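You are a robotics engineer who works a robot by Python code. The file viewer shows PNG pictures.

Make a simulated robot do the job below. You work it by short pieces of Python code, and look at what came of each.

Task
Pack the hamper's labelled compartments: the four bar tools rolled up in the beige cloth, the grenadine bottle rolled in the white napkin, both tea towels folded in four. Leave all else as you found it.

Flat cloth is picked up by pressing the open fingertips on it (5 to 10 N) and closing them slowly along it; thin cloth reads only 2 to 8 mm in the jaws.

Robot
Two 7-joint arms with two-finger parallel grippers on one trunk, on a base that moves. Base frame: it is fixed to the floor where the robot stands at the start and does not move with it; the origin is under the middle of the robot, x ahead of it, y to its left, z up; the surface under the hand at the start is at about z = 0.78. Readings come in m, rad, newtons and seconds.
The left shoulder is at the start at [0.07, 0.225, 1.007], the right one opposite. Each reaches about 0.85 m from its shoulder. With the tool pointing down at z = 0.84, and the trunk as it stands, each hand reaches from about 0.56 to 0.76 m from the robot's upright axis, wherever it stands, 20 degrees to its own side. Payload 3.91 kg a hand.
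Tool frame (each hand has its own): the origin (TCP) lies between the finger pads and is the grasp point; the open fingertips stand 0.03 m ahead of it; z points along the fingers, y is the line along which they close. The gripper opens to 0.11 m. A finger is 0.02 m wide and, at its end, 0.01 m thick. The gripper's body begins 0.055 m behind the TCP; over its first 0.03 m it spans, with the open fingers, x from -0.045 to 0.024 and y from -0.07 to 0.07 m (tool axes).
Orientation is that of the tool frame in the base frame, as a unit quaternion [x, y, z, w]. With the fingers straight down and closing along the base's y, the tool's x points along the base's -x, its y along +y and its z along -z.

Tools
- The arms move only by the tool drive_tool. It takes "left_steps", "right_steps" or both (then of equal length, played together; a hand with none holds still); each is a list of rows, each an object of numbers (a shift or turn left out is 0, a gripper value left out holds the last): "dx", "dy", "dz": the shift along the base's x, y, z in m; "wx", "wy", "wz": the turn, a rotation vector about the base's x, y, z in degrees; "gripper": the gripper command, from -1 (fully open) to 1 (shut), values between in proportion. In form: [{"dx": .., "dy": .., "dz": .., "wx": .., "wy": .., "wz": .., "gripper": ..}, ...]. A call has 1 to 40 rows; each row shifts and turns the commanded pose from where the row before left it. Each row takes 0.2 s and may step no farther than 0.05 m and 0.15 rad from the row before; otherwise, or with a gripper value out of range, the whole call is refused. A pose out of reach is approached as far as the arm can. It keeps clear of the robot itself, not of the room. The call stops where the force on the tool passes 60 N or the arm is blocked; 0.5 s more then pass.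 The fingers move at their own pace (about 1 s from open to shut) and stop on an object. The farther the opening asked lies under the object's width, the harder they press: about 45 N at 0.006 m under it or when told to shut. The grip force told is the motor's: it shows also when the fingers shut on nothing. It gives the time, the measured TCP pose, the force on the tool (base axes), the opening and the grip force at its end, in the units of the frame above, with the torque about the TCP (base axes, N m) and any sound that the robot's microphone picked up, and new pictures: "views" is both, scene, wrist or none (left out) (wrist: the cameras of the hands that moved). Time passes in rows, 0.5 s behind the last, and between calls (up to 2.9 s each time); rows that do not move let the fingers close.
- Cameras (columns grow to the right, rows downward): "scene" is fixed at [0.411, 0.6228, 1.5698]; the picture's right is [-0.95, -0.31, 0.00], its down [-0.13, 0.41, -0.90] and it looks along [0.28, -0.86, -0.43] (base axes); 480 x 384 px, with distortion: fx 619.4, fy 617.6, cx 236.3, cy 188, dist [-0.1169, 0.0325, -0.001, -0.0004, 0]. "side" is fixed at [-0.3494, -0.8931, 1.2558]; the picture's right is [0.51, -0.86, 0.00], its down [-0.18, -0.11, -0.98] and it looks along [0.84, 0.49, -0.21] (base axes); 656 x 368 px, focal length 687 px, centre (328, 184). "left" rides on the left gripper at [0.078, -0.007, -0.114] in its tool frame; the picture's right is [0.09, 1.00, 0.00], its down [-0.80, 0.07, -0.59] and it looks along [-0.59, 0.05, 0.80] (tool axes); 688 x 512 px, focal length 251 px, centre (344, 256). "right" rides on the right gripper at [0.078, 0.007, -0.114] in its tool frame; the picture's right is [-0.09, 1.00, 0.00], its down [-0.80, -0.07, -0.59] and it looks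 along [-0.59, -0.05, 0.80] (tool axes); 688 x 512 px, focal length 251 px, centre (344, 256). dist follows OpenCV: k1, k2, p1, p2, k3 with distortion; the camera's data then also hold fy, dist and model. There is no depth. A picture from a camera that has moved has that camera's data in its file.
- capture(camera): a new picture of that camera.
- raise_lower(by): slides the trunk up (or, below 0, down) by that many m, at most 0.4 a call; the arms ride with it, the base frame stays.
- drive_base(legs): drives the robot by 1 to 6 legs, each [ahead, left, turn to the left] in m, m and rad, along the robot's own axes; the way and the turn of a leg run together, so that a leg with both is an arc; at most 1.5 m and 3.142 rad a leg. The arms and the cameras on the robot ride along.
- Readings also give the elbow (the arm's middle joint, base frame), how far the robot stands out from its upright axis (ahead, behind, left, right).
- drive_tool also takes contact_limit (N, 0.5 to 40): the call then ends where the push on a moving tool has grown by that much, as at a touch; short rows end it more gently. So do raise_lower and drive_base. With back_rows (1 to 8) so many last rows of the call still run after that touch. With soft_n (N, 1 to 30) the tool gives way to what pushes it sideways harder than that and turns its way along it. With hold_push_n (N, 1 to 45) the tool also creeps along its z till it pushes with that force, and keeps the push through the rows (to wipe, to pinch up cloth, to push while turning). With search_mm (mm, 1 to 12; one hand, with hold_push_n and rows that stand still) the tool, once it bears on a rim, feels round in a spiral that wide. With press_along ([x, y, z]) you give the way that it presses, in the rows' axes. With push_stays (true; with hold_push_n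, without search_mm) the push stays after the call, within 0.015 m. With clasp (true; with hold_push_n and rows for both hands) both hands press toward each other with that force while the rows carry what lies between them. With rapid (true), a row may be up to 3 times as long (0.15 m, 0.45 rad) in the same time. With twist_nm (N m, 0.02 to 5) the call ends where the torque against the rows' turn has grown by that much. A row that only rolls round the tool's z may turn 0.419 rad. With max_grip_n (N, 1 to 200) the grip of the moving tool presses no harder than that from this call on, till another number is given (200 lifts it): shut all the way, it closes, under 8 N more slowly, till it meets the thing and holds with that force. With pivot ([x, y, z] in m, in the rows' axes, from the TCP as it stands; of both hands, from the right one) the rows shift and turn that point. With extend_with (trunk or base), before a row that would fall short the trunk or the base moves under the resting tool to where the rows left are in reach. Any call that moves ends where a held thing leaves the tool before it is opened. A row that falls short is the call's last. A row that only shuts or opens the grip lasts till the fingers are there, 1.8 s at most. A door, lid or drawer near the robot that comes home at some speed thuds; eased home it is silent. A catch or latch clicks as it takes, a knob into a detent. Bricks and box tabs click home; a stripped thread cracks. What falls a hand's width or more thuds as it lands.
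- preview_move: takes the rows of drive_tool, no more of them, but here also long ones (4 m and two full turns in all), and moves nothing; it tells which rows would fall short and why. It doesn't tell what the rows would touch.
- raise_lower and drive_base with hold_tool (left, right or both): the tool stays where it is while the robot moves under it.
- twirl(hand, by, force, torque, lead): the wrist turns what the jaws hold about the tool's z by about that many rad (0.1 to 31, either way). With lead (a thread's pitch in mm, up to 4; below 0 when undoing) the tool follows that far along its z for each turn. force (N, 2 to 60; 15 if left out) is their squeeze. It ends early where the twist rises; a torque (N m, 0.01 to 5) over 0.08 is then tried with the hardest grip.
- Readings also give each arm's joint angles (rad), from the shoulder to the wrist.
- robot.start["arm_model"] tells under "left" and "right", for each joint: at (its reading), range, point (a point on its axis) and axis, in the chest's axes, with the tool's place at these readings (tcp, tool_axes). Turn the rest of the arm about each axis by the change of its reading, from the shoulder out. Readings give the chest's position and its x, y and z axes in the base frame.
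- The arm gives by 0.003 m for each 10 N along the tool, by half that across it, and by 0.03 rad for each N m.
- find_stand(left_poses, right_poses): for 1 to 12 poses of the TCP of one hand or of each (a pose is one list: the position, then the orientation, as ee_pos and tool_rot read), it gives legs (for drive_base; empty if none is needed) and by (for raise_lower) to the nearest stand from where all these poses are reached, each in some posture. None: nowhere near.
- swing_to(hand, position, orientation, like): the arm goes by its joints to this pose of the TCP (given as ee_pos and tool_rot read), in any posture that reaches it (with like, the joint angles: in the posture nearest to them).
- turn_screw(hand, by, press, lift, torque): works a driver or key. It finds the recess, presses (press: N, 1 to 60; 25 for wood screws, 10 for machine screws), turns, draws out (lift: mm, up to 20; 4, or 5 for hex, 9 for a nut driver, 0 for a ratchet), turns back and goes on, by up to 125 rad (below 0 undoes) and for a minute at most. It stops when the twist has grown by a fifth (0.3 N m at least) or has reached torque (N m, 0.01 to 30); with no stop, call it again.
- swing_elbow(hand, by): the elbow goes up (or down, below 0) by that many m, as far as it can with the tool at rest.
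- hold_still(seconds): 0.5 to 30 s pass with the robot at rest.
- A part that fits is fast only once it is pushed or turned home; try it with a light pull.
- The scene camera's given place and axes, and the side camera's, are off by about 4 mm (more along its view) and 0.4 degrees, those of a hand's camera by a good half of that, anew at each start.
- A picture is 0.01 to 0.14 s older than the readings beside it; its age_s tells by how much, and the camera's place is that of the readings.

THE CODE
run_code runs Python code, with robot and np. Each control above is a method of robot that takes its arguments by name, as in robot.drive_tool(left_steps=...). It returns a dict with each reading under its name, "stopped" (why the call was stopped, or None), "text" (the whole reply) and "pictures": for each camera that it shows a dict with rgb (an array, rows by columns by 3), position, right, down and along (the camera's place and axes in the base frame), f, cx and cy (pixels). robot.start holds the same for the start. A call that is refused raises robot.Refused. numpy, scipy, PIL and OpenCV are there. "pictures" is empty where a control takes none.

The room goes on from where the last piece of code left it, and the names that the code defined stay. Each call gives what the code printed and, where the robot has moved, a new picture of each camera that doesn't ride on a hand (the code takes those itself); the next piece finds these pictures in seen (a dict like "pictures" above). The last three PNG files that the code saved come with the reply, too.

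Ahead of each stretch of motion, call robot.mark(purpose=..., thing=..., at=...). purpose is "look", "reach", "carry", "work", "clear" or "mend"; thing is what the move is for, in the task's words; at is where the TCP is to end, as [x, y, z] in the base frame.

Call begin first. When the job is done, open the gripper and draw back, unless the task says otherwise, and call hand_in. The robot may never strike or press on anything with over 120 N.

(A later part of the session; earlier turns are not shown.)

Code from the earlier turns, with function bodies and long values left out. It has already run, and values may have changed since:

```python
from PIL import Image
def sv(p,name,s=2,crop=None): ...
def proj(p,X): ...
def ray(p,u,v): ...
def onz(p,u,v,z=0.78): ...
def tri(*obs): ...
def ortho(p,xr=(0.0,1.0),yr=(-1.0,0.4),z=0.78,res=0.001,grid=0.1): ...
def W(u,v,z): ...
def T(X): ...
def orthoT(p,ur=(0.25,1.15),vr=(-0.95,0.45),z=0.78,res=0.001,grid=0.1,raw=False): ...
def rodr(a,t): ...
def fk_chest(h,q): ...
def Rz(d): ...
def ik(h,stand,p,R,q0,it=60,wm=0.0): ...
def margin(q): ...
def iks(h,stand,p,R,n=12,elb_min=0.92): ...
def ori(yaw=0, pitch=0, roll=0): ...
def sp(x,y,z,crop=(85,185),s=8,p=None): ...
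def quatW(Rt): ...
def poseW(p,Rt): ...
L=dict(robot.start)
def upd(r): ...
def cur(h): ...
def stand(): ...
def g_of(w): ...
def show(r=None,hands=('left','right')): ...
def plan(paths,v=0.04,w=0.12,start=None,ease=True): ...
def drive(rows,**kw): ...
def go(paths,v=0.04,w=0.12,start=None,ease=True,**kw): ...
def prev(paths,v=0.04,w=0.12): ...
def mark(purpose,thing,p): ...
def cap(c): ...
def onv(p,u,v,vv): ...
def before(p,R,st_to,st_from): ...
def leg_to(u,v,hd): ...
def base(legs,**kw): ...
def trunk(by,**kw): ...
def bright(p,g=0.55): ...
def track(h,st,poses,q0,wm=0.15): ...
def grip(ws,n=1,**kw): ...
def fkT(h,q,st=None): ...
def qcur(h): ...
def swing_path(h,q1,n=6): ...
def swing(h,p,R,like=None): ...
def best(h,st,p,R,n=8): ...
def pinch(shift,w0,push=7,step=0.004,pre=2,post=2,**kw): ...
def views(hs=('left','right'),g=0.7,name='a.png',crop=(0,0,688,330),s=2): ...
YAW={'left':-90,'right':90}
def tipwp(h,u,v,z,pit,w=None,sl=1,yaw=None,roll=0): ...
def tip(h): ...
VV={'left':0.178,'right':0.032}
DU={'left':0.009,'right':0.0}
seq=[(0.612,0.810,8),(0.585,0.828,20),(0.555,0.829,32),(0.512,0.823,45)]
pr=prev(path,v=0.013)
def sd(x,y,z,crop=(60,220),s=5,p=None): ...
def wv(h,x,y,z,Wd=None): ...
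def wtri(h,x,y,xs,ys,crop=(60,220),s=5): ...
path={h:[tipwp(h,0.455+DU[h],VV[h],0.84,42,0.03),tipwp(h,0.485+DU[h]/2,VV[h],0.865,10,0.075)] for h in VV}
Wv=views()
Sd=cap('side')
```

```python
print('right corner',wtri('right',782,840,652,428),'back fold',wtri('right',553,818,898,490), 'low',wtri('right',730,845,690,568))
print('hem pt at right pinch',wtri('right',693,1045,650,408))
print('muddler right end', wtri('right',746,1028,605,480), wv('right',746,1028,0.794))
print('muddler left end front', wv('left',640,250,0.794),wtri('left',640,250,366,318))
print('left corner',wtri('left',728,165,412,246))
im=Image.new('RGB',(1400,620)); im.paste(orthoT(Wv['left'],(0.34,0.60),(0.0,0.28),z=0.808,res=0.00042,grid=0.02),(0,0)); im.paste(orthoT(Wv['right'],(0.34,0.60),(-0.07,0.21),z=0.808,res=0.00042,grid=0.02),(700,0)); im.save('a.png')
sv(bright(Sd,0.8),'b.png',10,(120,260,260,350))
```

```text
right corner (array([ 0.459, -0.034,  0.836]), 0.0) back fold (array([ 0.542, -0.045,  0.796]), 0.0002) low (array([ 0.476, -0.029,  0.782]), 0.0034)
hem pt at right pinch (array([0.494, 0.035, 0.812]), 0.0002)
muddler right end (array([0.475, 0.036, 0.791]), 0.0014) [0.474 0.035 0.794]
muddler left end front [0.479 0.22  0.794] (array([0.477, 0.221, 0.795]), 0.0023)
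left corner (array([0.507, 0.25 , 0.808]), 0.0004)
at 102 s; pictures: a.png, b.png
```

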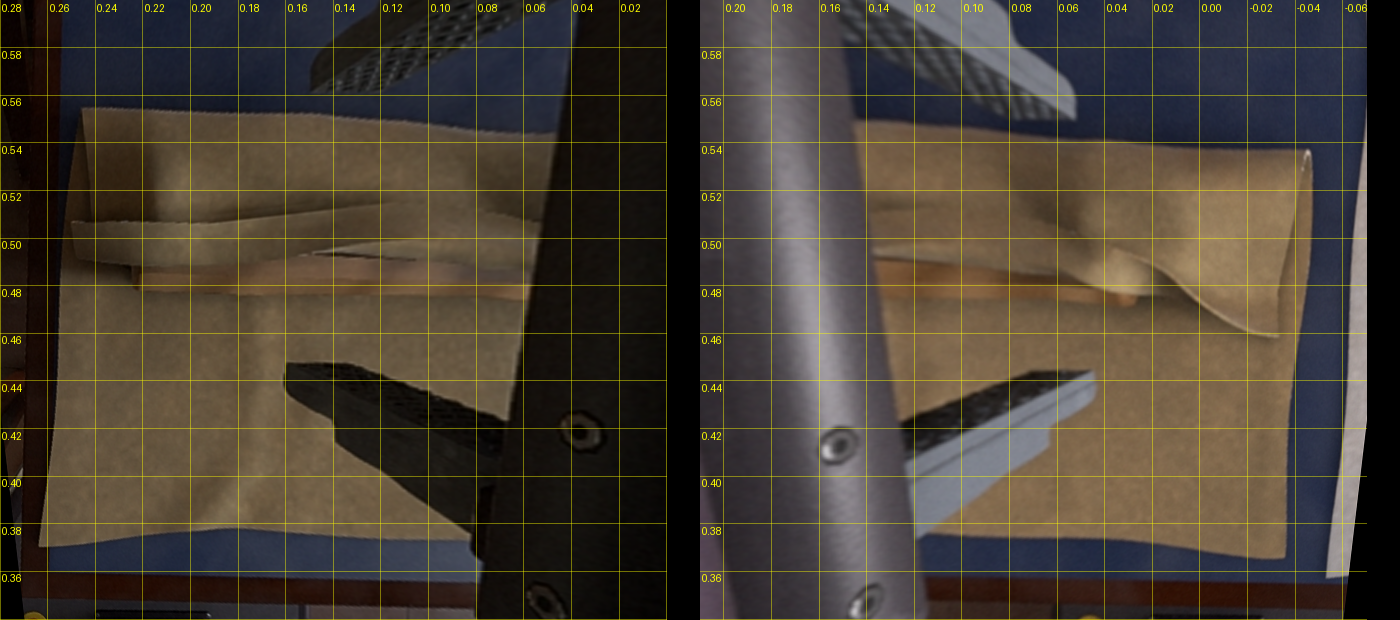

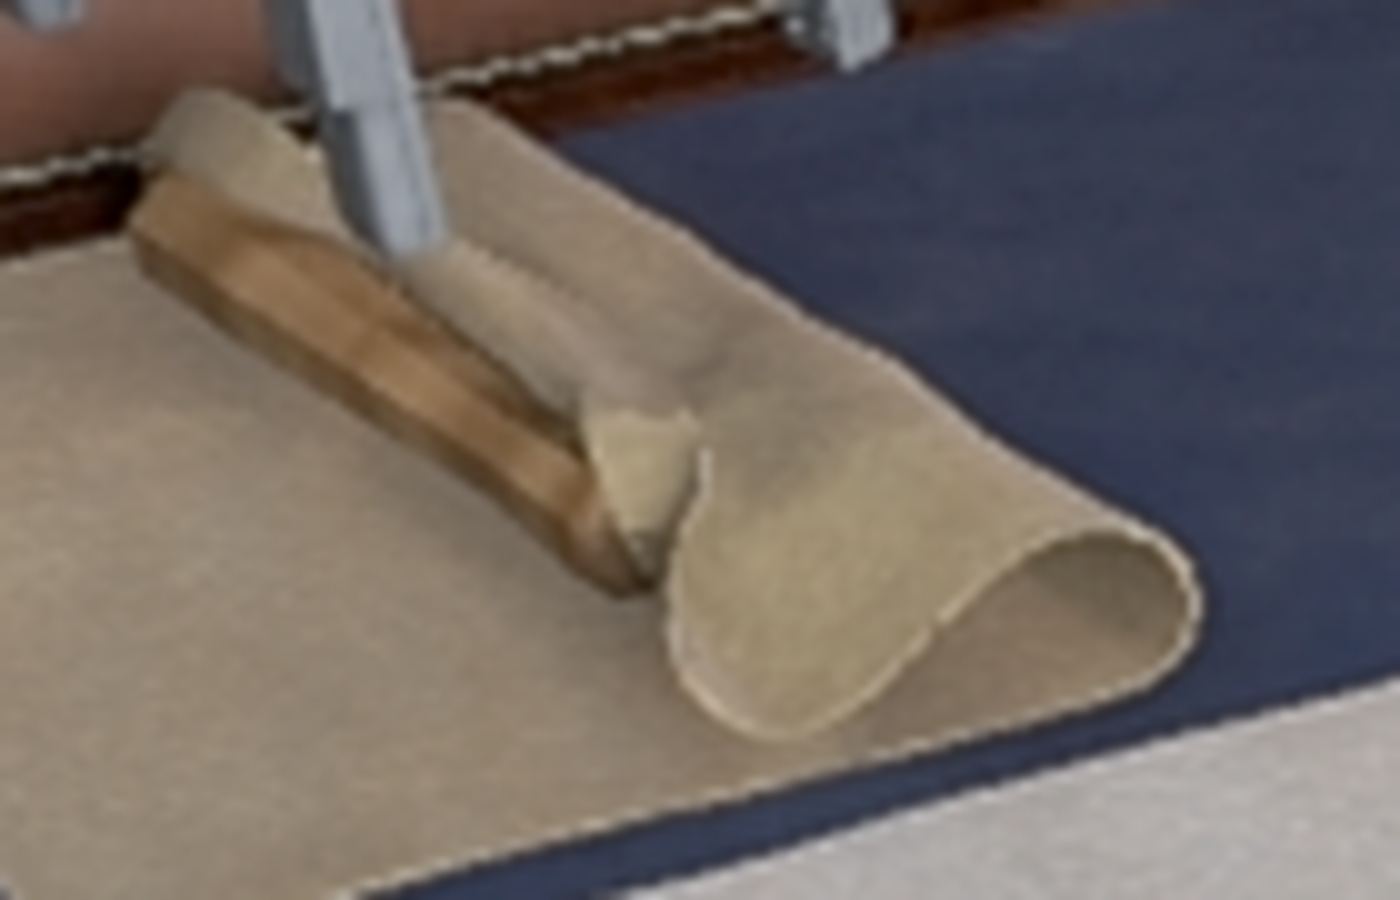

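```python
def chain(h,st,wps,q0=None,wm=0.3):
    q=qcur(h) if q0 is None else np.array(q0); out=[]
    for wp in wps:
        q,e,pts=ik(h,st,wp[0],wp[1],q,it=40,wm=wm); out.append((round(e,3),round(margin(q),2)))
    return out,q
for cz in [1.24,1.3,1.36]:
    st=(0.083,0.111,-0.28,cz)
    wps=[tipwp('left',u,0.19,z,p) for u,z,p in [(0.49,0.865,10),(0.535,0.808,0),(0.46,0.79,0),(0.385,0.781,0),(0.43,0.84,-5),(0.52,0.825,-20),(0.51,0.79,0)]]
    print(cz,chain('left',st,wps))
VV={'left':0.198,'right':0.072}
seq=[(0.528,0.835,3,0.02),(0.534,0.808,0,None),(0.505,0.809,0,None),(0.455,0.809,0,None),(0.452,0.788,0,None)]
path={h:[tipwp(h,u,VV[h],z,p,w) for u,z,p,w in seq] for h in VV}
pr=prev(path,v=0.015)
```

```text
1.24 ([(np.float64(0.0), 0.13), (np.float64(0.0), 0.15), (np.float64(0.0), 0.18), (np.float64(0.0), 0.23), (np.float64(0.016), 0.03), (np.float64(0.048), 0.03), (np.float64(0.0), 0.19)], array([ 0.047, -0.002, -0.408,  1.77 ,  0.066, -1.818, -1.222]))
1.3 ([(np.float64(0.0), 0.3), (np.float64(0.0), 0.31), (np.float64(0.0), 0.35), (np.float64(0.0), 0.41), (np.float64(0.0), 0.14), (np.float64(0.004), 0.03), (np.float64(0.0), 0.35)], array([ 0.022, -0.005, -0.397,  1.626,  0.044, -1.652, -1.213]))
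1.36 ([(np.float64(0.0), 0.47), (np.float64(0.0), 0.39), (np.float64(0.0), 0.48), (np.float64(0.0), 0.59), (np.float64(0.0), 0.3), (np.float64(0.0), 0.18), (np.float64(0.0), 0.41)], array([ 0.047,  0.007, -0.358,  1.439, -0.25 , -1.481, -0.959]))
rows 16
every row is in reach
at 102 s; pictures: scene, side
```

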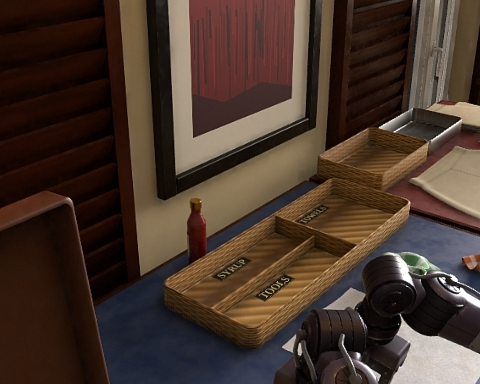

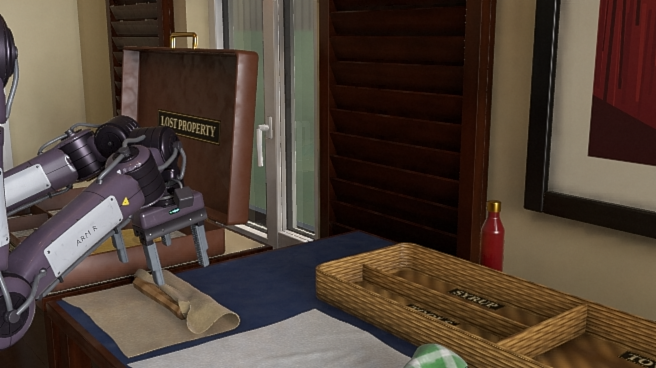

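```python
mark('work','beige cloth',(0.455,0.072,0.84))
r=trunk(0.11,hold_tool='both')
path={h:[tipwp(h,u,VV[h],z,p,w) for u,z,p,w in seq[:2]] for h in VV}
path={h:[tipwp(h,u,VV[h],z,p,w,sl) for u,z,p,w,sl in [(0.530,0.835,3,0.02,0.6),(0.534,0.8085,0,None,1),(0.505,0.8085,0,None,1),(0.457,0.809,0,None,1)]] for h in VV}
pr=prev(path,v=0.011)
if 'every row' in pr['text']: r=go(path,v=0.011)
Wv=views(); Sd=cap('side'); sv(bright(Sd,0.8),'b.png',8,(100,250,270,360))
```

```text
left p [0.484 0.178 0.894] z [ 0.173  0.    -0.985] y [ 0.985 -0.001  0.173] F [ 1.6 -0.1  0. ] w 0.0756 g 0.1 q [-0.06  0.11 -0.41  1.83 -0.56 -1.57 -0.57] elb [0.151 0.36  1.051]
right p [0.481 0.032 0.893] z [ 0.172 -0.004 -0.985] y [-0.985  0.003 -0.172] F [-0.5  1.2 -0.2] w 0.0731 g 0.1 q [-0.09  0.15 -0.47  1.86 -0.27 -1.56 -0.82] elb [ 0.139 -0.15   1.052]
stand [ 0.083  0.111 -0.283  1.35 ] t 104.2
rows 16
every row is in reach
left p [0.458 0.198 0.839] z [ 0.003  0.    -1.   ] y [ 1.    -0.002  0.003] F [ 0.5  0.6 -0.3] w 0.0196 g 0.2 q [-0.11  0.04 -0.29  1.69 -0.6  -1.57 -0.66] elb [0.137 0.341 1.05 ]
right p [0.456 0.072 0.84 ] z [ 0.003  0.    -1.   ] y [-1.    -0.004 -0.003] F [-0.8  0.8  0.3] w 0.0203 g 0.0 q [-0.06  0.03 -0.5   1.64 -0.28 -1.57 -0.8 ] elb [ 0.148 -0.115  1.05 ]
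stand [ 0.083  0.111 -0.283  1.35 ] t 108.4
  >> left joints allow a turn about the tool's z of: [3.142, -5.411] | right joints allow a turn about the tool's z of: [2.793, -2.967]
at 108 s; pictures: scene, side, a.png, b.png
```

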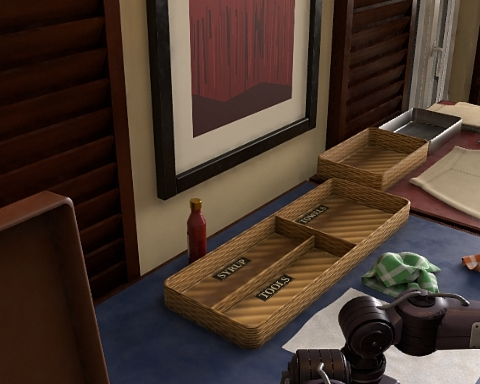

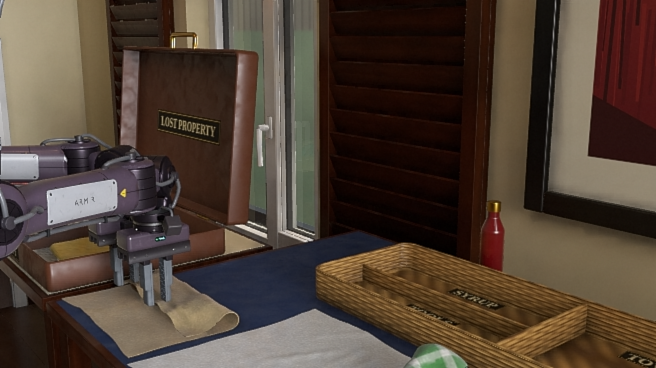

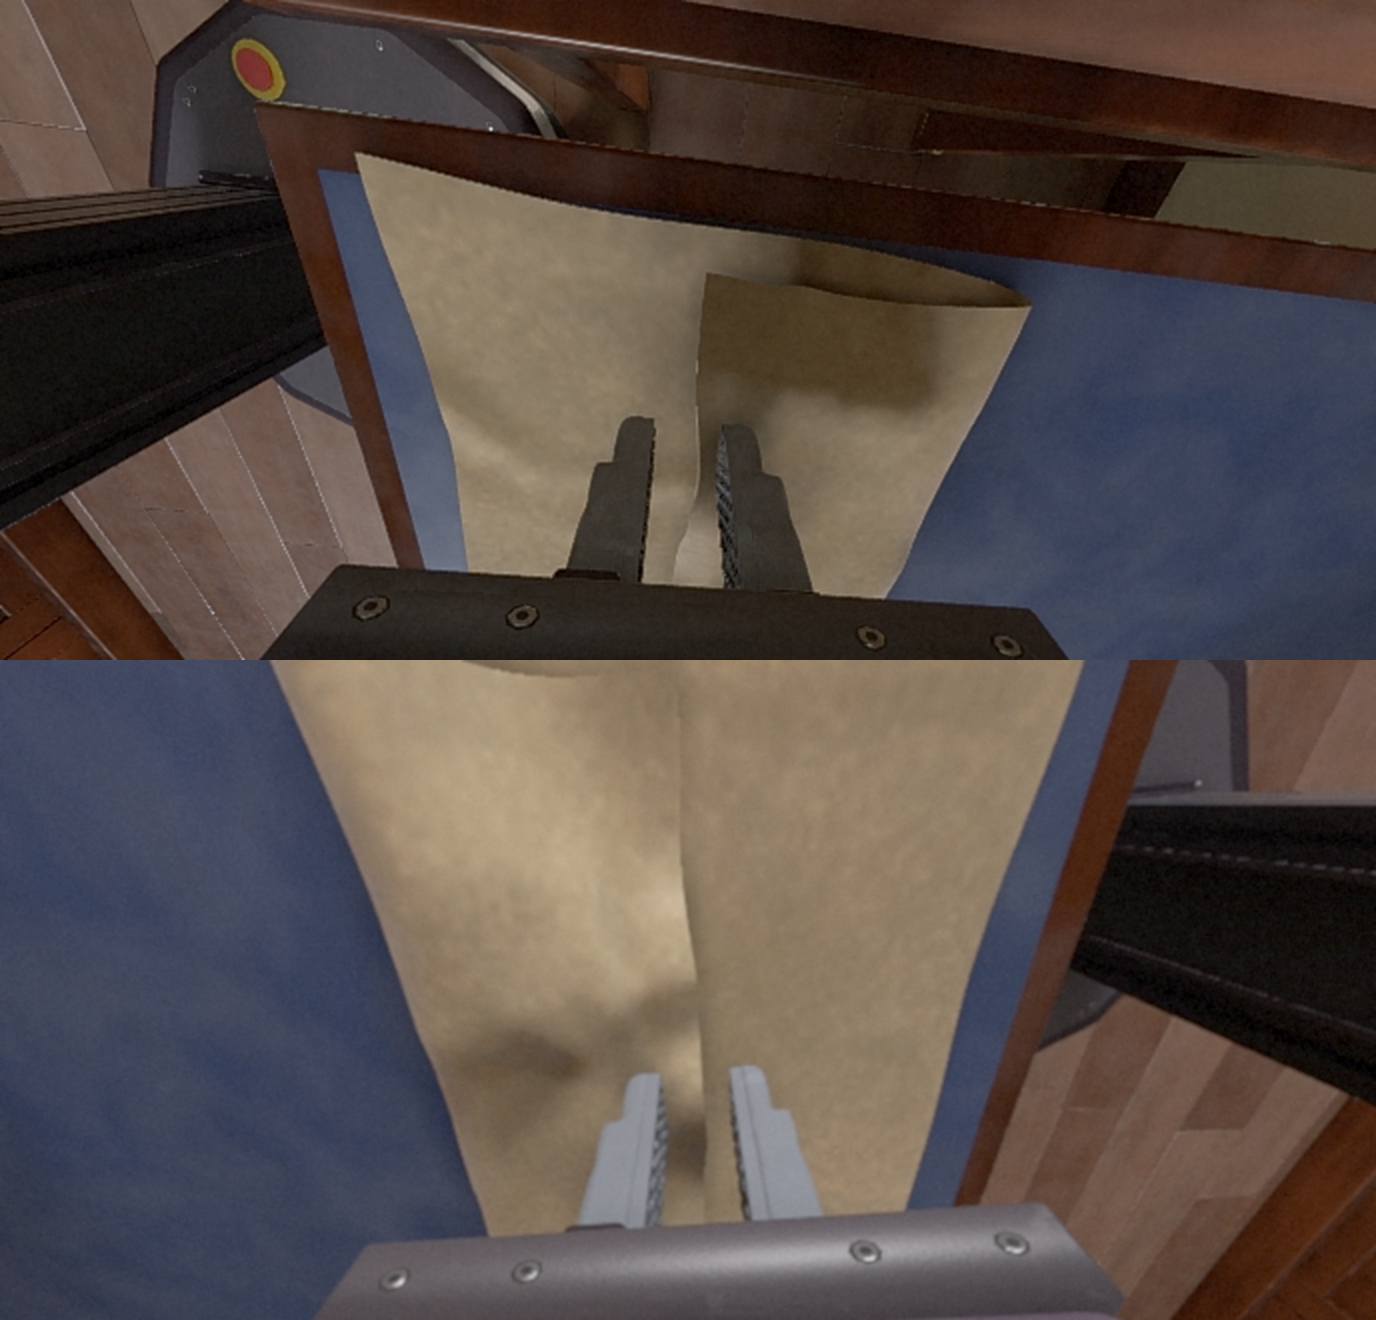

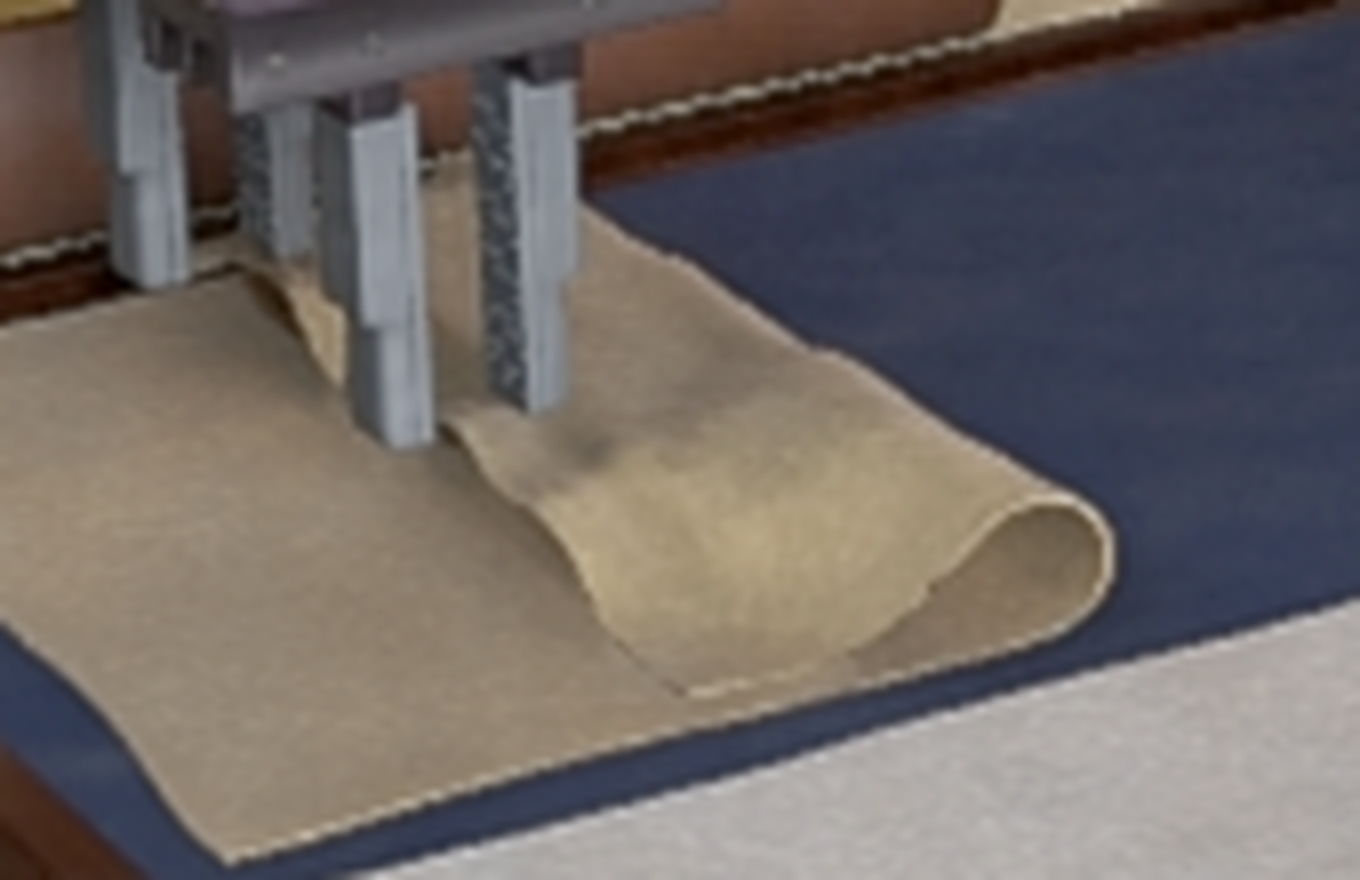

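```python
path={h:[tipwp(h,u,VV[h],z,p,w,sl) for u,z,p,w,sl in [(0.4505,0.801,0,None,1),(0.452,0.788,0,None,1),(0.4565,0.787,0,None,2)]] for h in VV}
mark('work','beige cloth',path['right'][-1][0])
r=go(path,v=0.007)
Sd0=cap('side'); sv(bright(Sd0,0.8),'c.png',8,(100,250,270,360))
V2={'left':0.18,'right':0.035}
path={h:[tipwp(h,0.44,VV[h],0.797,0),tipwp(h,0.386,V2[h],0.805,0,0.022)] for h in VV}
mark('reach','beige cloth',path['right'][-1][0])
pr=prev(path,v=0.02)
if 'every row' in pr['text']: r=go(path,v=0.02)
Wv=views(); Sd=cap('side')
def ortho2(ur,z,vl=(0.0,0.28),vr=(-0.07,0.21),name='b.png',res=0.00042):
    a=orthoT(Wv['left'],ur,vl,z=z,res=res,grid=0.02); b=orthoT(Wv['right'],ur,vr,z=z,res=res,grid=0.02)
    im=Image.new('RGB',(a.width+b.width+20,a.height)); im.paste(a,(0,0)); im.paste(b,(a.width+20,0)); im.save(name)
ortho2((0.32,0.58),0.781)
```

```text
left p [0.456 0.198 0.817] z [ 0.003  0.    -1.   ] y [ 1.    -0.002  0.003] F [-0.8  0.7  0. ] w 0.0196 g 0.0 q [-0.09  0.08 -0.34  1.63 -0.58 -1.49 -0.64] elb [0.142 0.353 1.051]
right p [0.456 0.072 0.817] z [ 0.  0. -1.] y [-1.    -0.001  0.   ] F [-1.9  1.   0.2] w 0.0203 g 0.1 q [-0.04  0.04 -0.52  1.57 -0.27 -1.51 -0.79] elb [ 0.153 -0.118  1.05 ]
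stand [ 0.083  0.111 -0.283  1.35 ] t 110.1
  >> left joints allow a turn about the tool's z of: [2.967, -2.793] | right joints allow a turn about the tool's z of: [2.793, -2.967]
rows 7
every row is in reach
left p [0.386 0.18  0.835] z [-0.01 -0.   -1.  ] y [ 1.     0.004 -0.01 ] F [ 2.3 -0.3 -0.4] w 0.0227 g 0.1 q [-0.26  0.14 -0.43  1.83 -0.57 -1.54 -0.55] elb [0.092 0.369 1.058]
right p [0.386 0.035 0.835] z [ 0.001  0.002 -1.   ] y [-1.    -0.001 -0.001] F [-0.3  1.7 -0.4] w 0.0203 g 0.0 q [-0.28  0.17 -0.48  1.86 -0.29 -1.52 -0.78] elb [ 0.082 -0.155  1.06 ]
stand [ 0.082  0.111 -0.283  1.35 ] t 112.1
  >> left joints allow a turn about the tool's z of: [3.142, -5.236] | right joints allow a turn about the tool's z of: [5.236, -3.142]
at 112 s; pictures: scene, side, c.png, a.png, b.png
```

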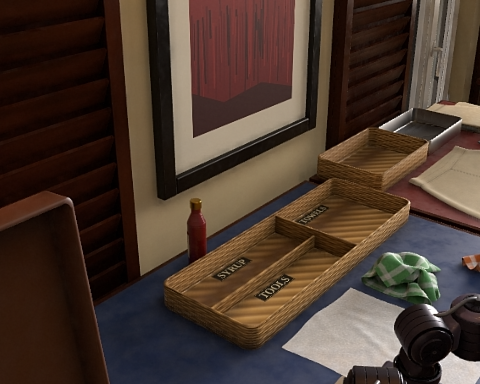

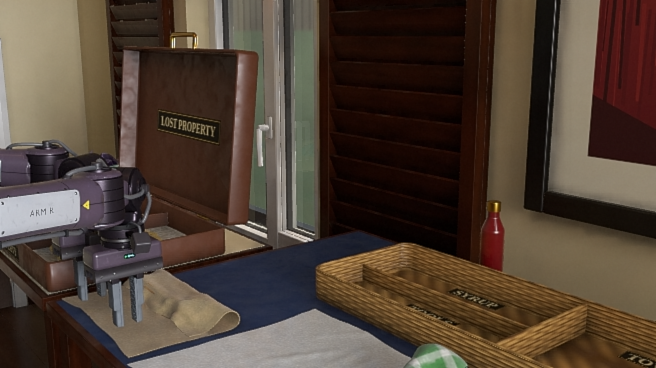

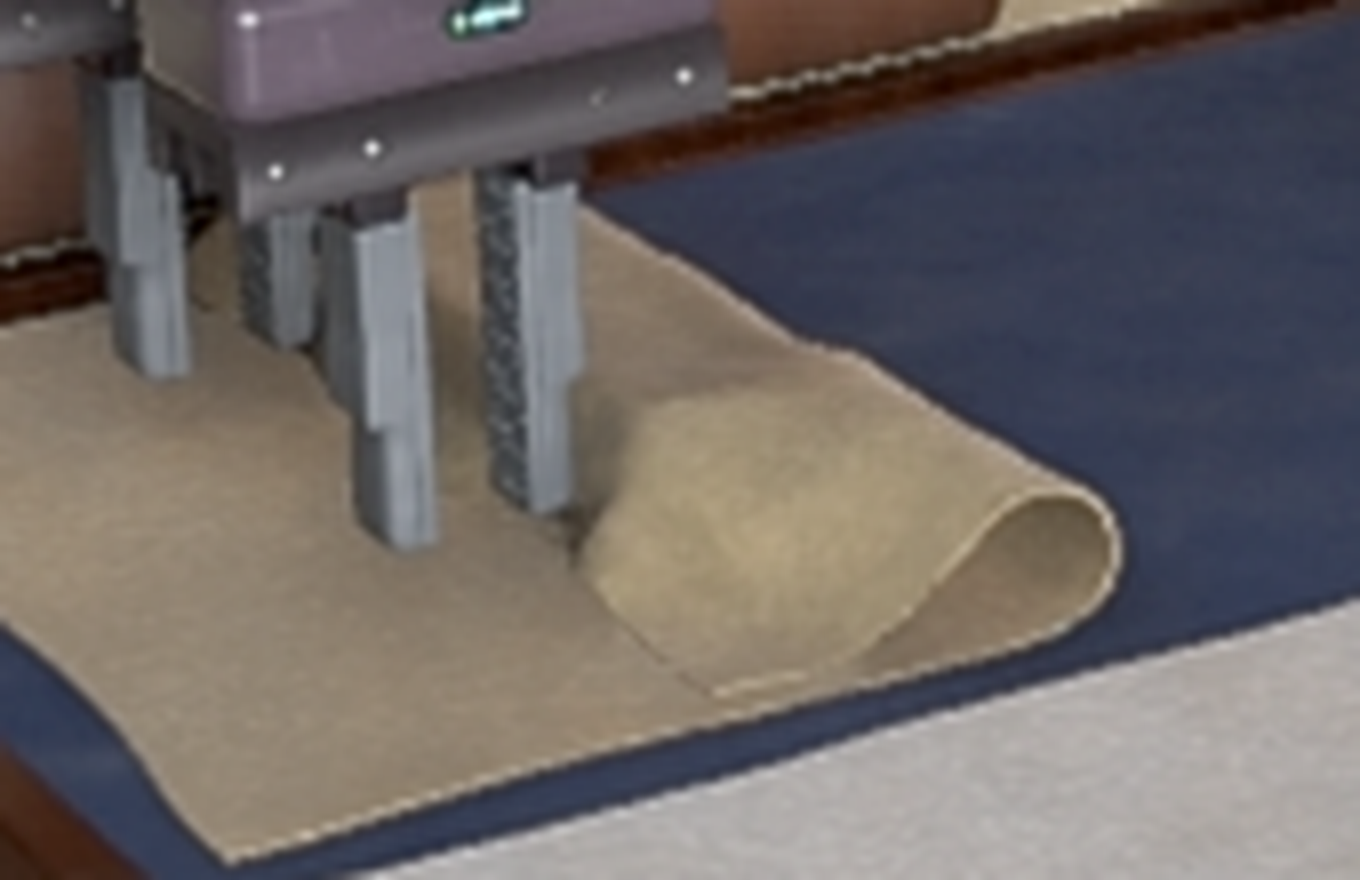

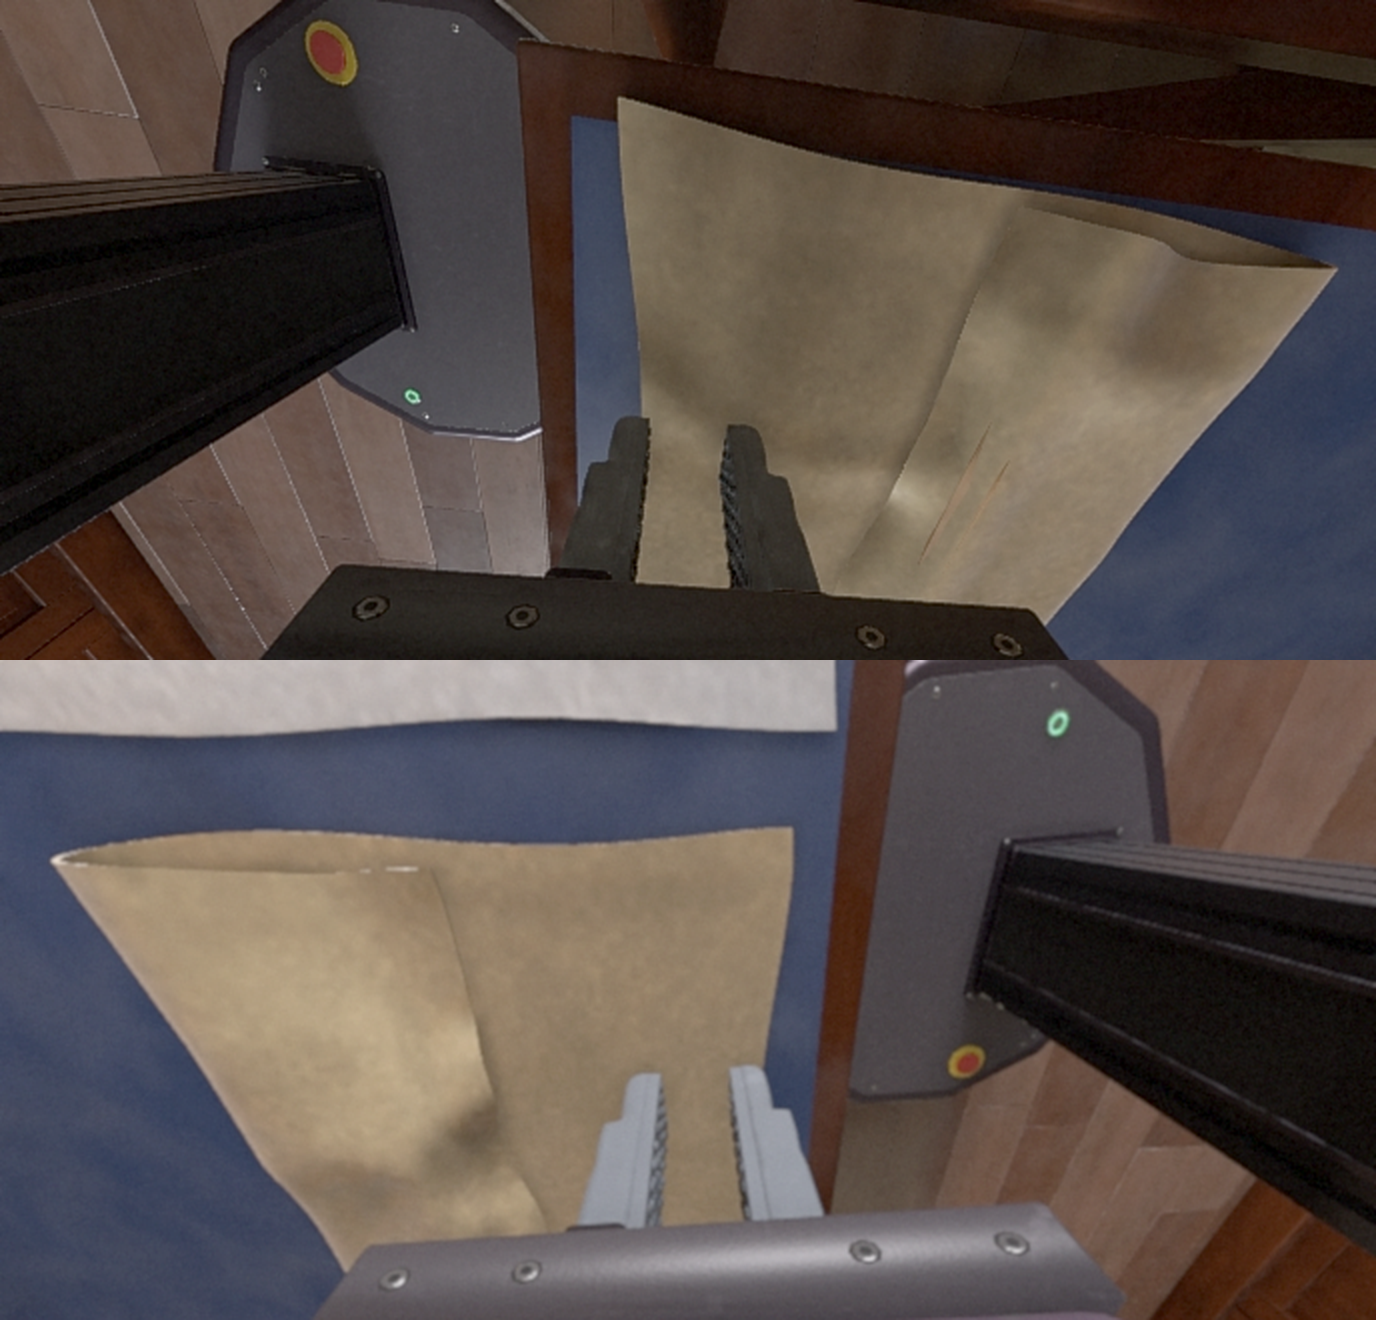

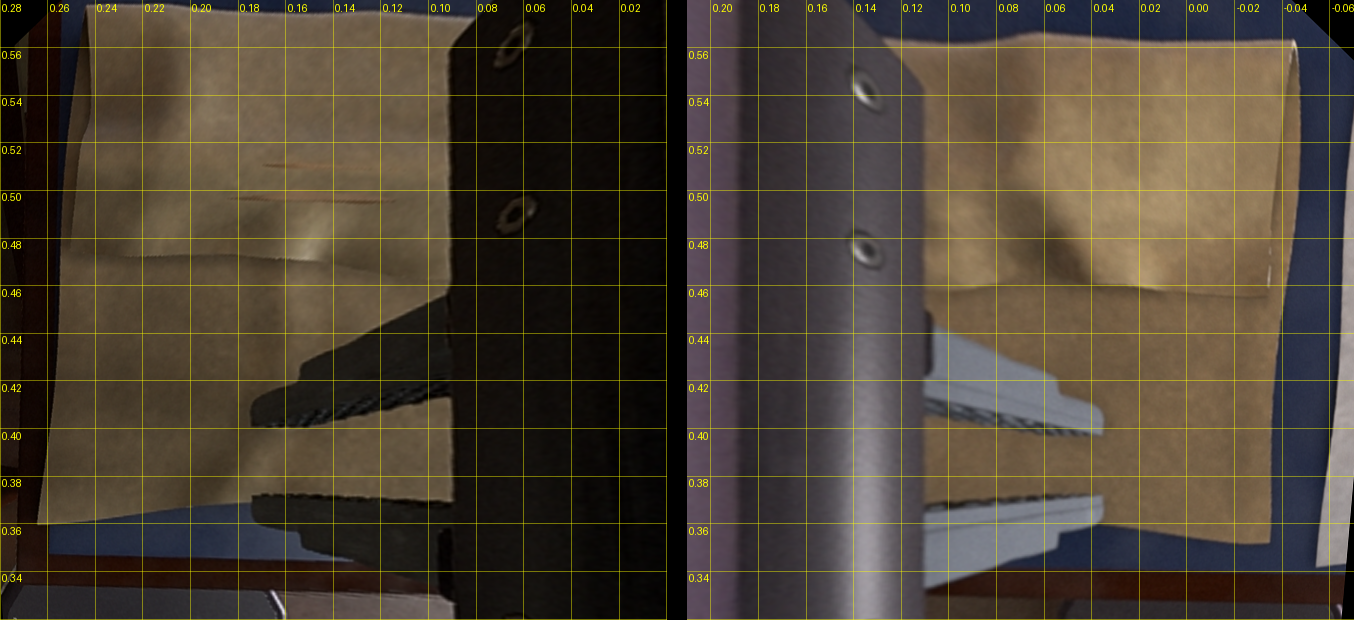

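```python
r=go({'left':[tipwp('left',0.3855,0.18,0.7835,0,0.024)],'right':[tipwp('right',0.376,0.035,0.7835,0,0.024)]},v=0.012)
mark('work','beige cloth',(0.385,0.035,0.812))
r=pinch({'left':(0.009,0,0),'right':(0.009,0,0)},0.024,max_grip_n=20)
if min(L['left_gripper_width'],L['right_gripper_width'])>0.0012:
    DU={'left':0.009,'right':0.0}
    seq=[(0.397,0.812,0),(0.425,0.842,-4),(0.465,0.853,-10),(0.505,0.842,-15),(0.532,0.826,-20)]
    path={h:[tipwp(h,u+DU[h],V2[h],z,p) for u,z,p in seq] for h in V2}
    mark('work','beige cloth',path['right'][-1][0])
    pr=prev(path,v=0.015)
    if 'every row' in pr['text']: r=go(path,v=0.015)
Wv=views(); Sd=cap('side'); sv(bright(Sd,0.8),'b.png',8,(100,250,270,360))
```

```text
left p [0.385 0.179 0.814] z [ 0.  0. -1.] y [1.    0.004 0.   ] F [ 2.1  1.9 -0.6] w 0.0227 g 0.2 q [-0.23  0.19 -0.48  1.77 -0.54 -1.46 -0.51] elb [0.101 0.383 1.058]
right p [0.376 0.035 0.814] z [ 0.001  0.002 -1.   ] y [-1.     0.006 -0.001] F [-0.   0.9  0.3] w 0.0234 g 0.1 q [-0.28  0.2  -0.52  1.81 -0.27 -1.46 -0.74] elb [ 0.082 -0.165  1.061]
stand [ 0.082  0.111 -0.283  1.35 ] t 113.3
  >> left joints allow a turn about the tool's z of: [4.538, -3.84] | right joints allow a turn about the tool's z of: [3.491, -4.538]
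left p [0.395 0.178 0.812] z [ 0.008 -0.003 -1.   ] y [ 1.    -0.002  0.008] F [ 0.9 -2.4  4.5] w 0.0018 g 44.7 q [-0.2   0.18 -0.48  1.74 -0.55 -1.46 -0.52] elb [0.109 0.379 1.056]
right p [0.385 0.036 0.812] z [ 0.001  0.002 -1.   ] y [-1.     0.002 -0.001] F [-1.8  1.6  5.9] w 0.0018 g 45.0 q [-0.26  0.18 -0.51  1.78 -0.28 -1.46 -0.76] elb [ 0.089 -0.159  1.059]
stand [ 0.081  0.111 -0.283  1.35 ] t 115.6
  >> left joints allow a turn about the tool's z of: [4.538, -3.84] | right joints allow a turn about the tool's z of: [3.316, -4.538]
rows 16
every row is in reach
left p [0.552 0.18  0.851] z [-0.343 -0.002 -0.939] y [ 0.939 -0.002 -0.343] F [ 2.  -2.3  0.1] w 0.0021 g 19.0 q [ 1.23  0.04 -1.94  0.76 -1.31  0.28  0.76] elb [0.432 0.327 1.243]
right p [0.542 0.036 0.852] z [-0.339 -0.002 -0.941] y [-0.941  0.006  0.339] F [-0.9  4.7  0.2] w 0.0021 g 19.3 q [ 0.38 -0.14 -0.44  1.08  0.71 -1.86 -1.83] elb [ 0.274 -0.066  1.082]
stand [ 0.086  0.111 -0.283  1.35 ] t 122.5
  >> left joints allow a turn about the tool's z of: [4.189, -2.443] | right joints allow a turn about the tool's z of: [1.047, -0.175]
at 123 s; pictures: scene, side, a.png, b.png
```

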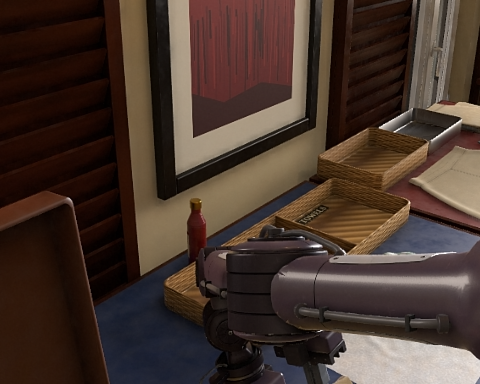

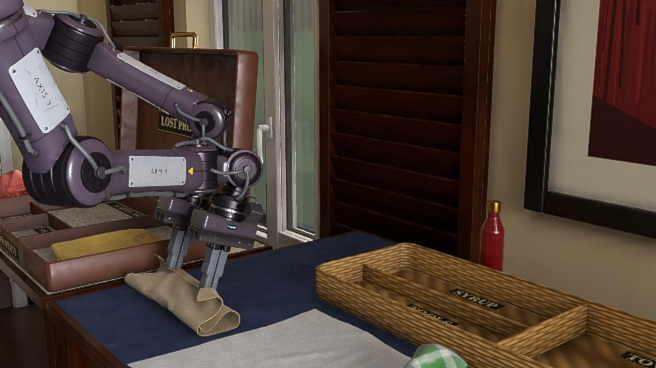

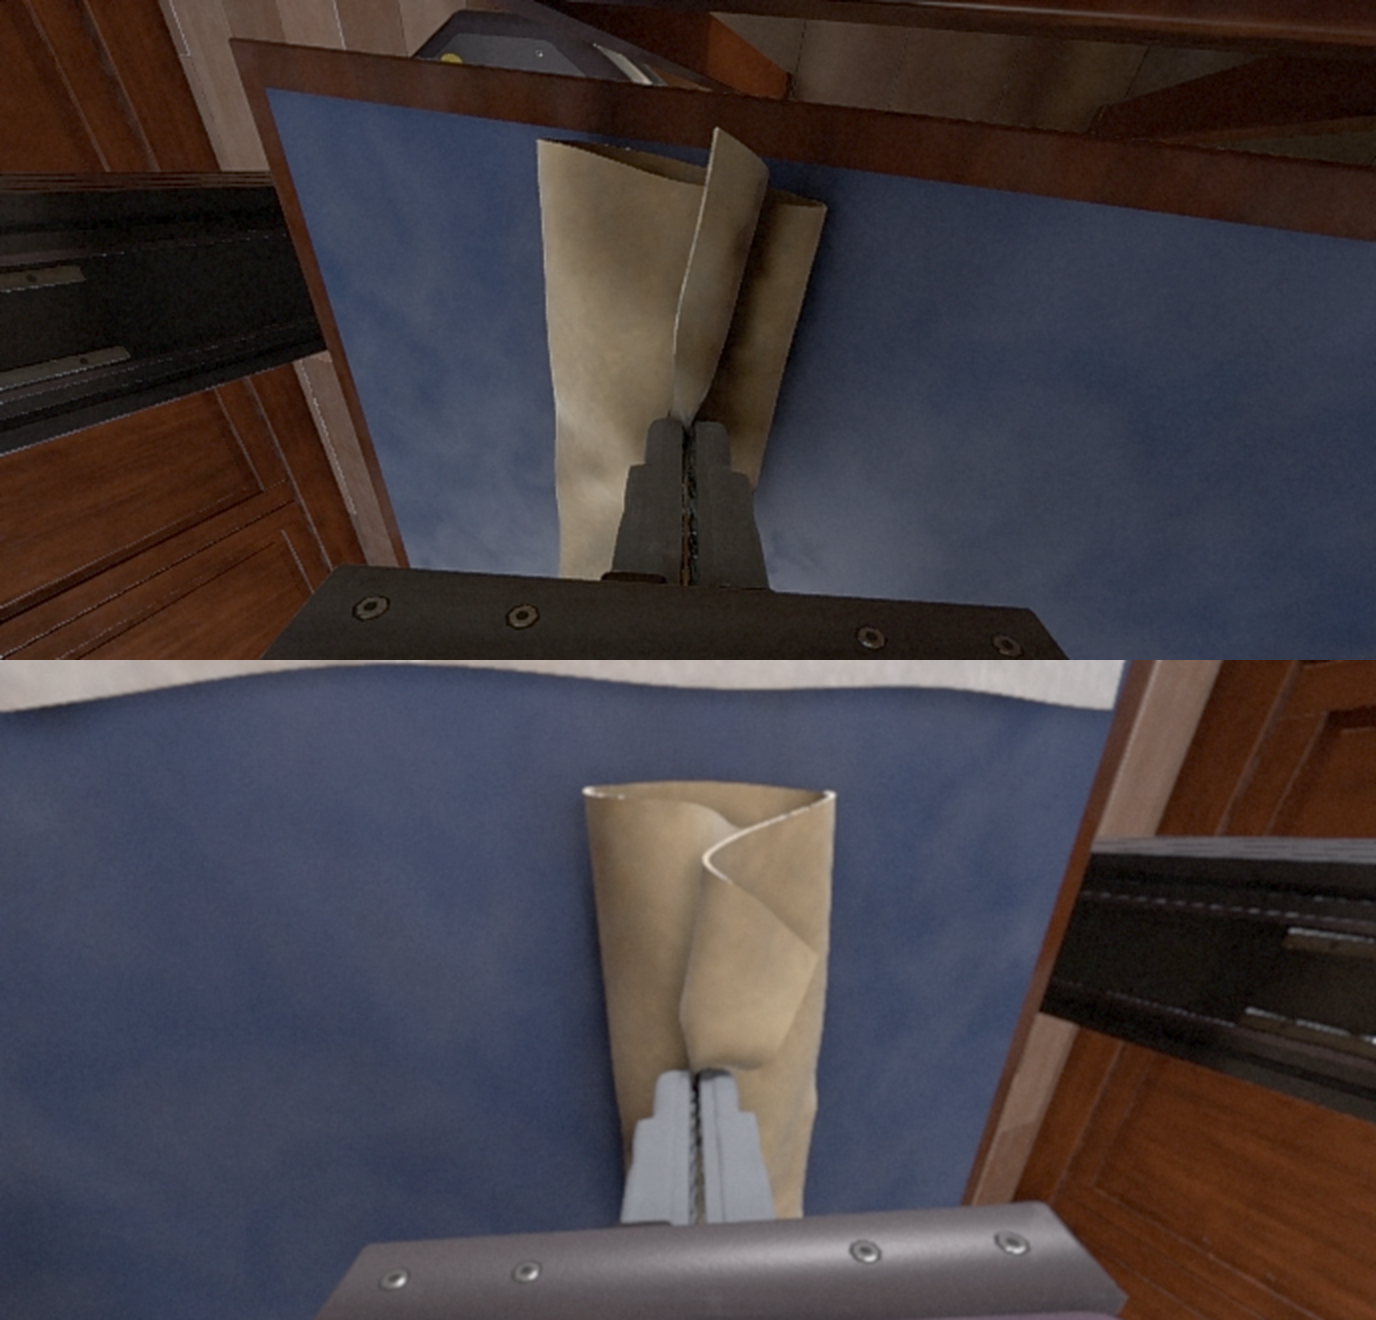

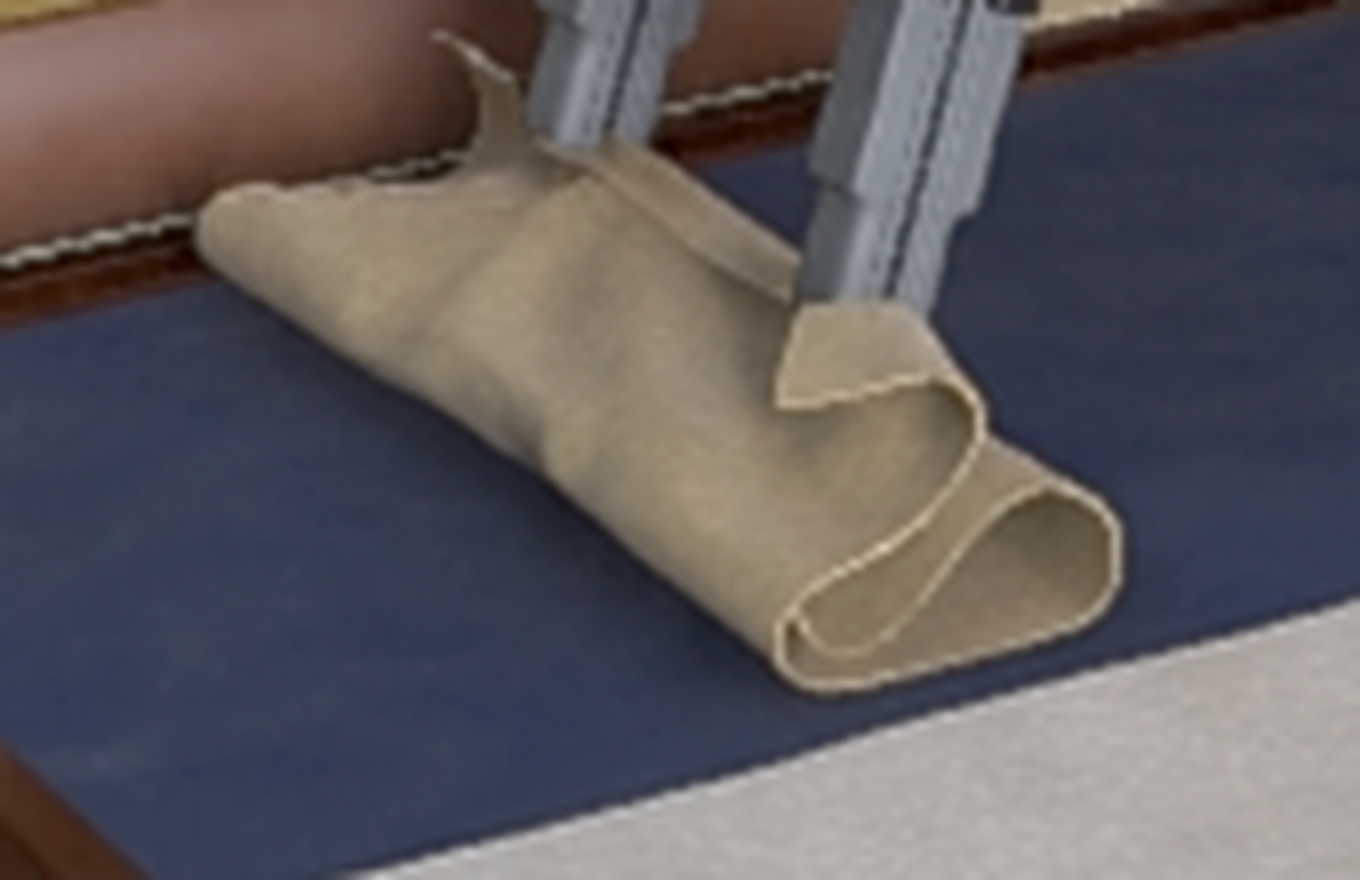

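```python
path={h:[tipwp(h,0.546+DU[h],V2[h],{'left':0.818,'right':0.823}[h],-12)] for h in V2}
r=go(path,v=0.008)
path={h:[tipwp(h,0.546+DU[h],V2[h],0.832,-6,0.03),tipwp(h,0.543+DU[h],V2[h],0.832,0,0.075)] for h in V2}
r=go(path,v=0.012)
Wv=views(); Sd=cap('side'); sv(bright(Sd,0.8),'b.png',8,(100,250,270,360)); ortho2((0.42,0.64),0.812,name='c.png')
```

```text
left p [0.561 0.179 0.848] z [-0.214 -0.001 -0.977] y [ 0.977  0.002 -0.214] F [ 2.9 -3.   0.8] w 0.0021 g 19.1 q [ 1.24  0.13 -1.91  0.94 -1.21  0.11  0.86] elb [0.433 0.355 1.247]
right p [0.552 0.035 0.852] z [-0.216 -0.    -0.976] y [-0.976 -0.007  0.216] F [-0.8  4.3 -0.2] w 0.0021 g 18.8 q [ 0.33 -0.13 -0.44  1.17  0.71 -1.76 -1.85] elb [ 0.261 -0.069  1.075]
stand [ 0.086  0.111 -0.283  1.35 ] t 124.5
  >> left joints allow a turn about the tool's z of: [4.189, -2.443] | right joints allow a turn about the tool's z of: [0.524, -1.745]
left p [0.55  0.182 0.862] z [ 0.003  0.008 -1.   ] y [ 1.    -0.002  0.003] F [ 1.5  0.1 -1.1] w 0.0749 g 0.1 q [ 1.27  0.31 -1.89  1.33 -1.11 -0.19  1.03] elb [0.429 0.407 1.258]
right p [0.543 0.034 0.863] z [ 0.002 -0.004 -1.   ] y [-1.     0.002 -0.002] F [-1.2  1.2  0.1] w 0.0745 g 0.1 q [ 0.18 -0.06 -0.52  1.43  0.78 -1.62 -1.82] elb [ 0.218 -0.089  1.059]
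stand [ 0.085  0.111 -0.283  1.35 ] t 126.5
  >> left joints allow a turn about the tool's z of: [4.363, -2.269] | right joints allow a turn about the tool's z of: [1.047, -2.967]
at 127 s; pictures: scene, side, a.png, b.png, c.png
```

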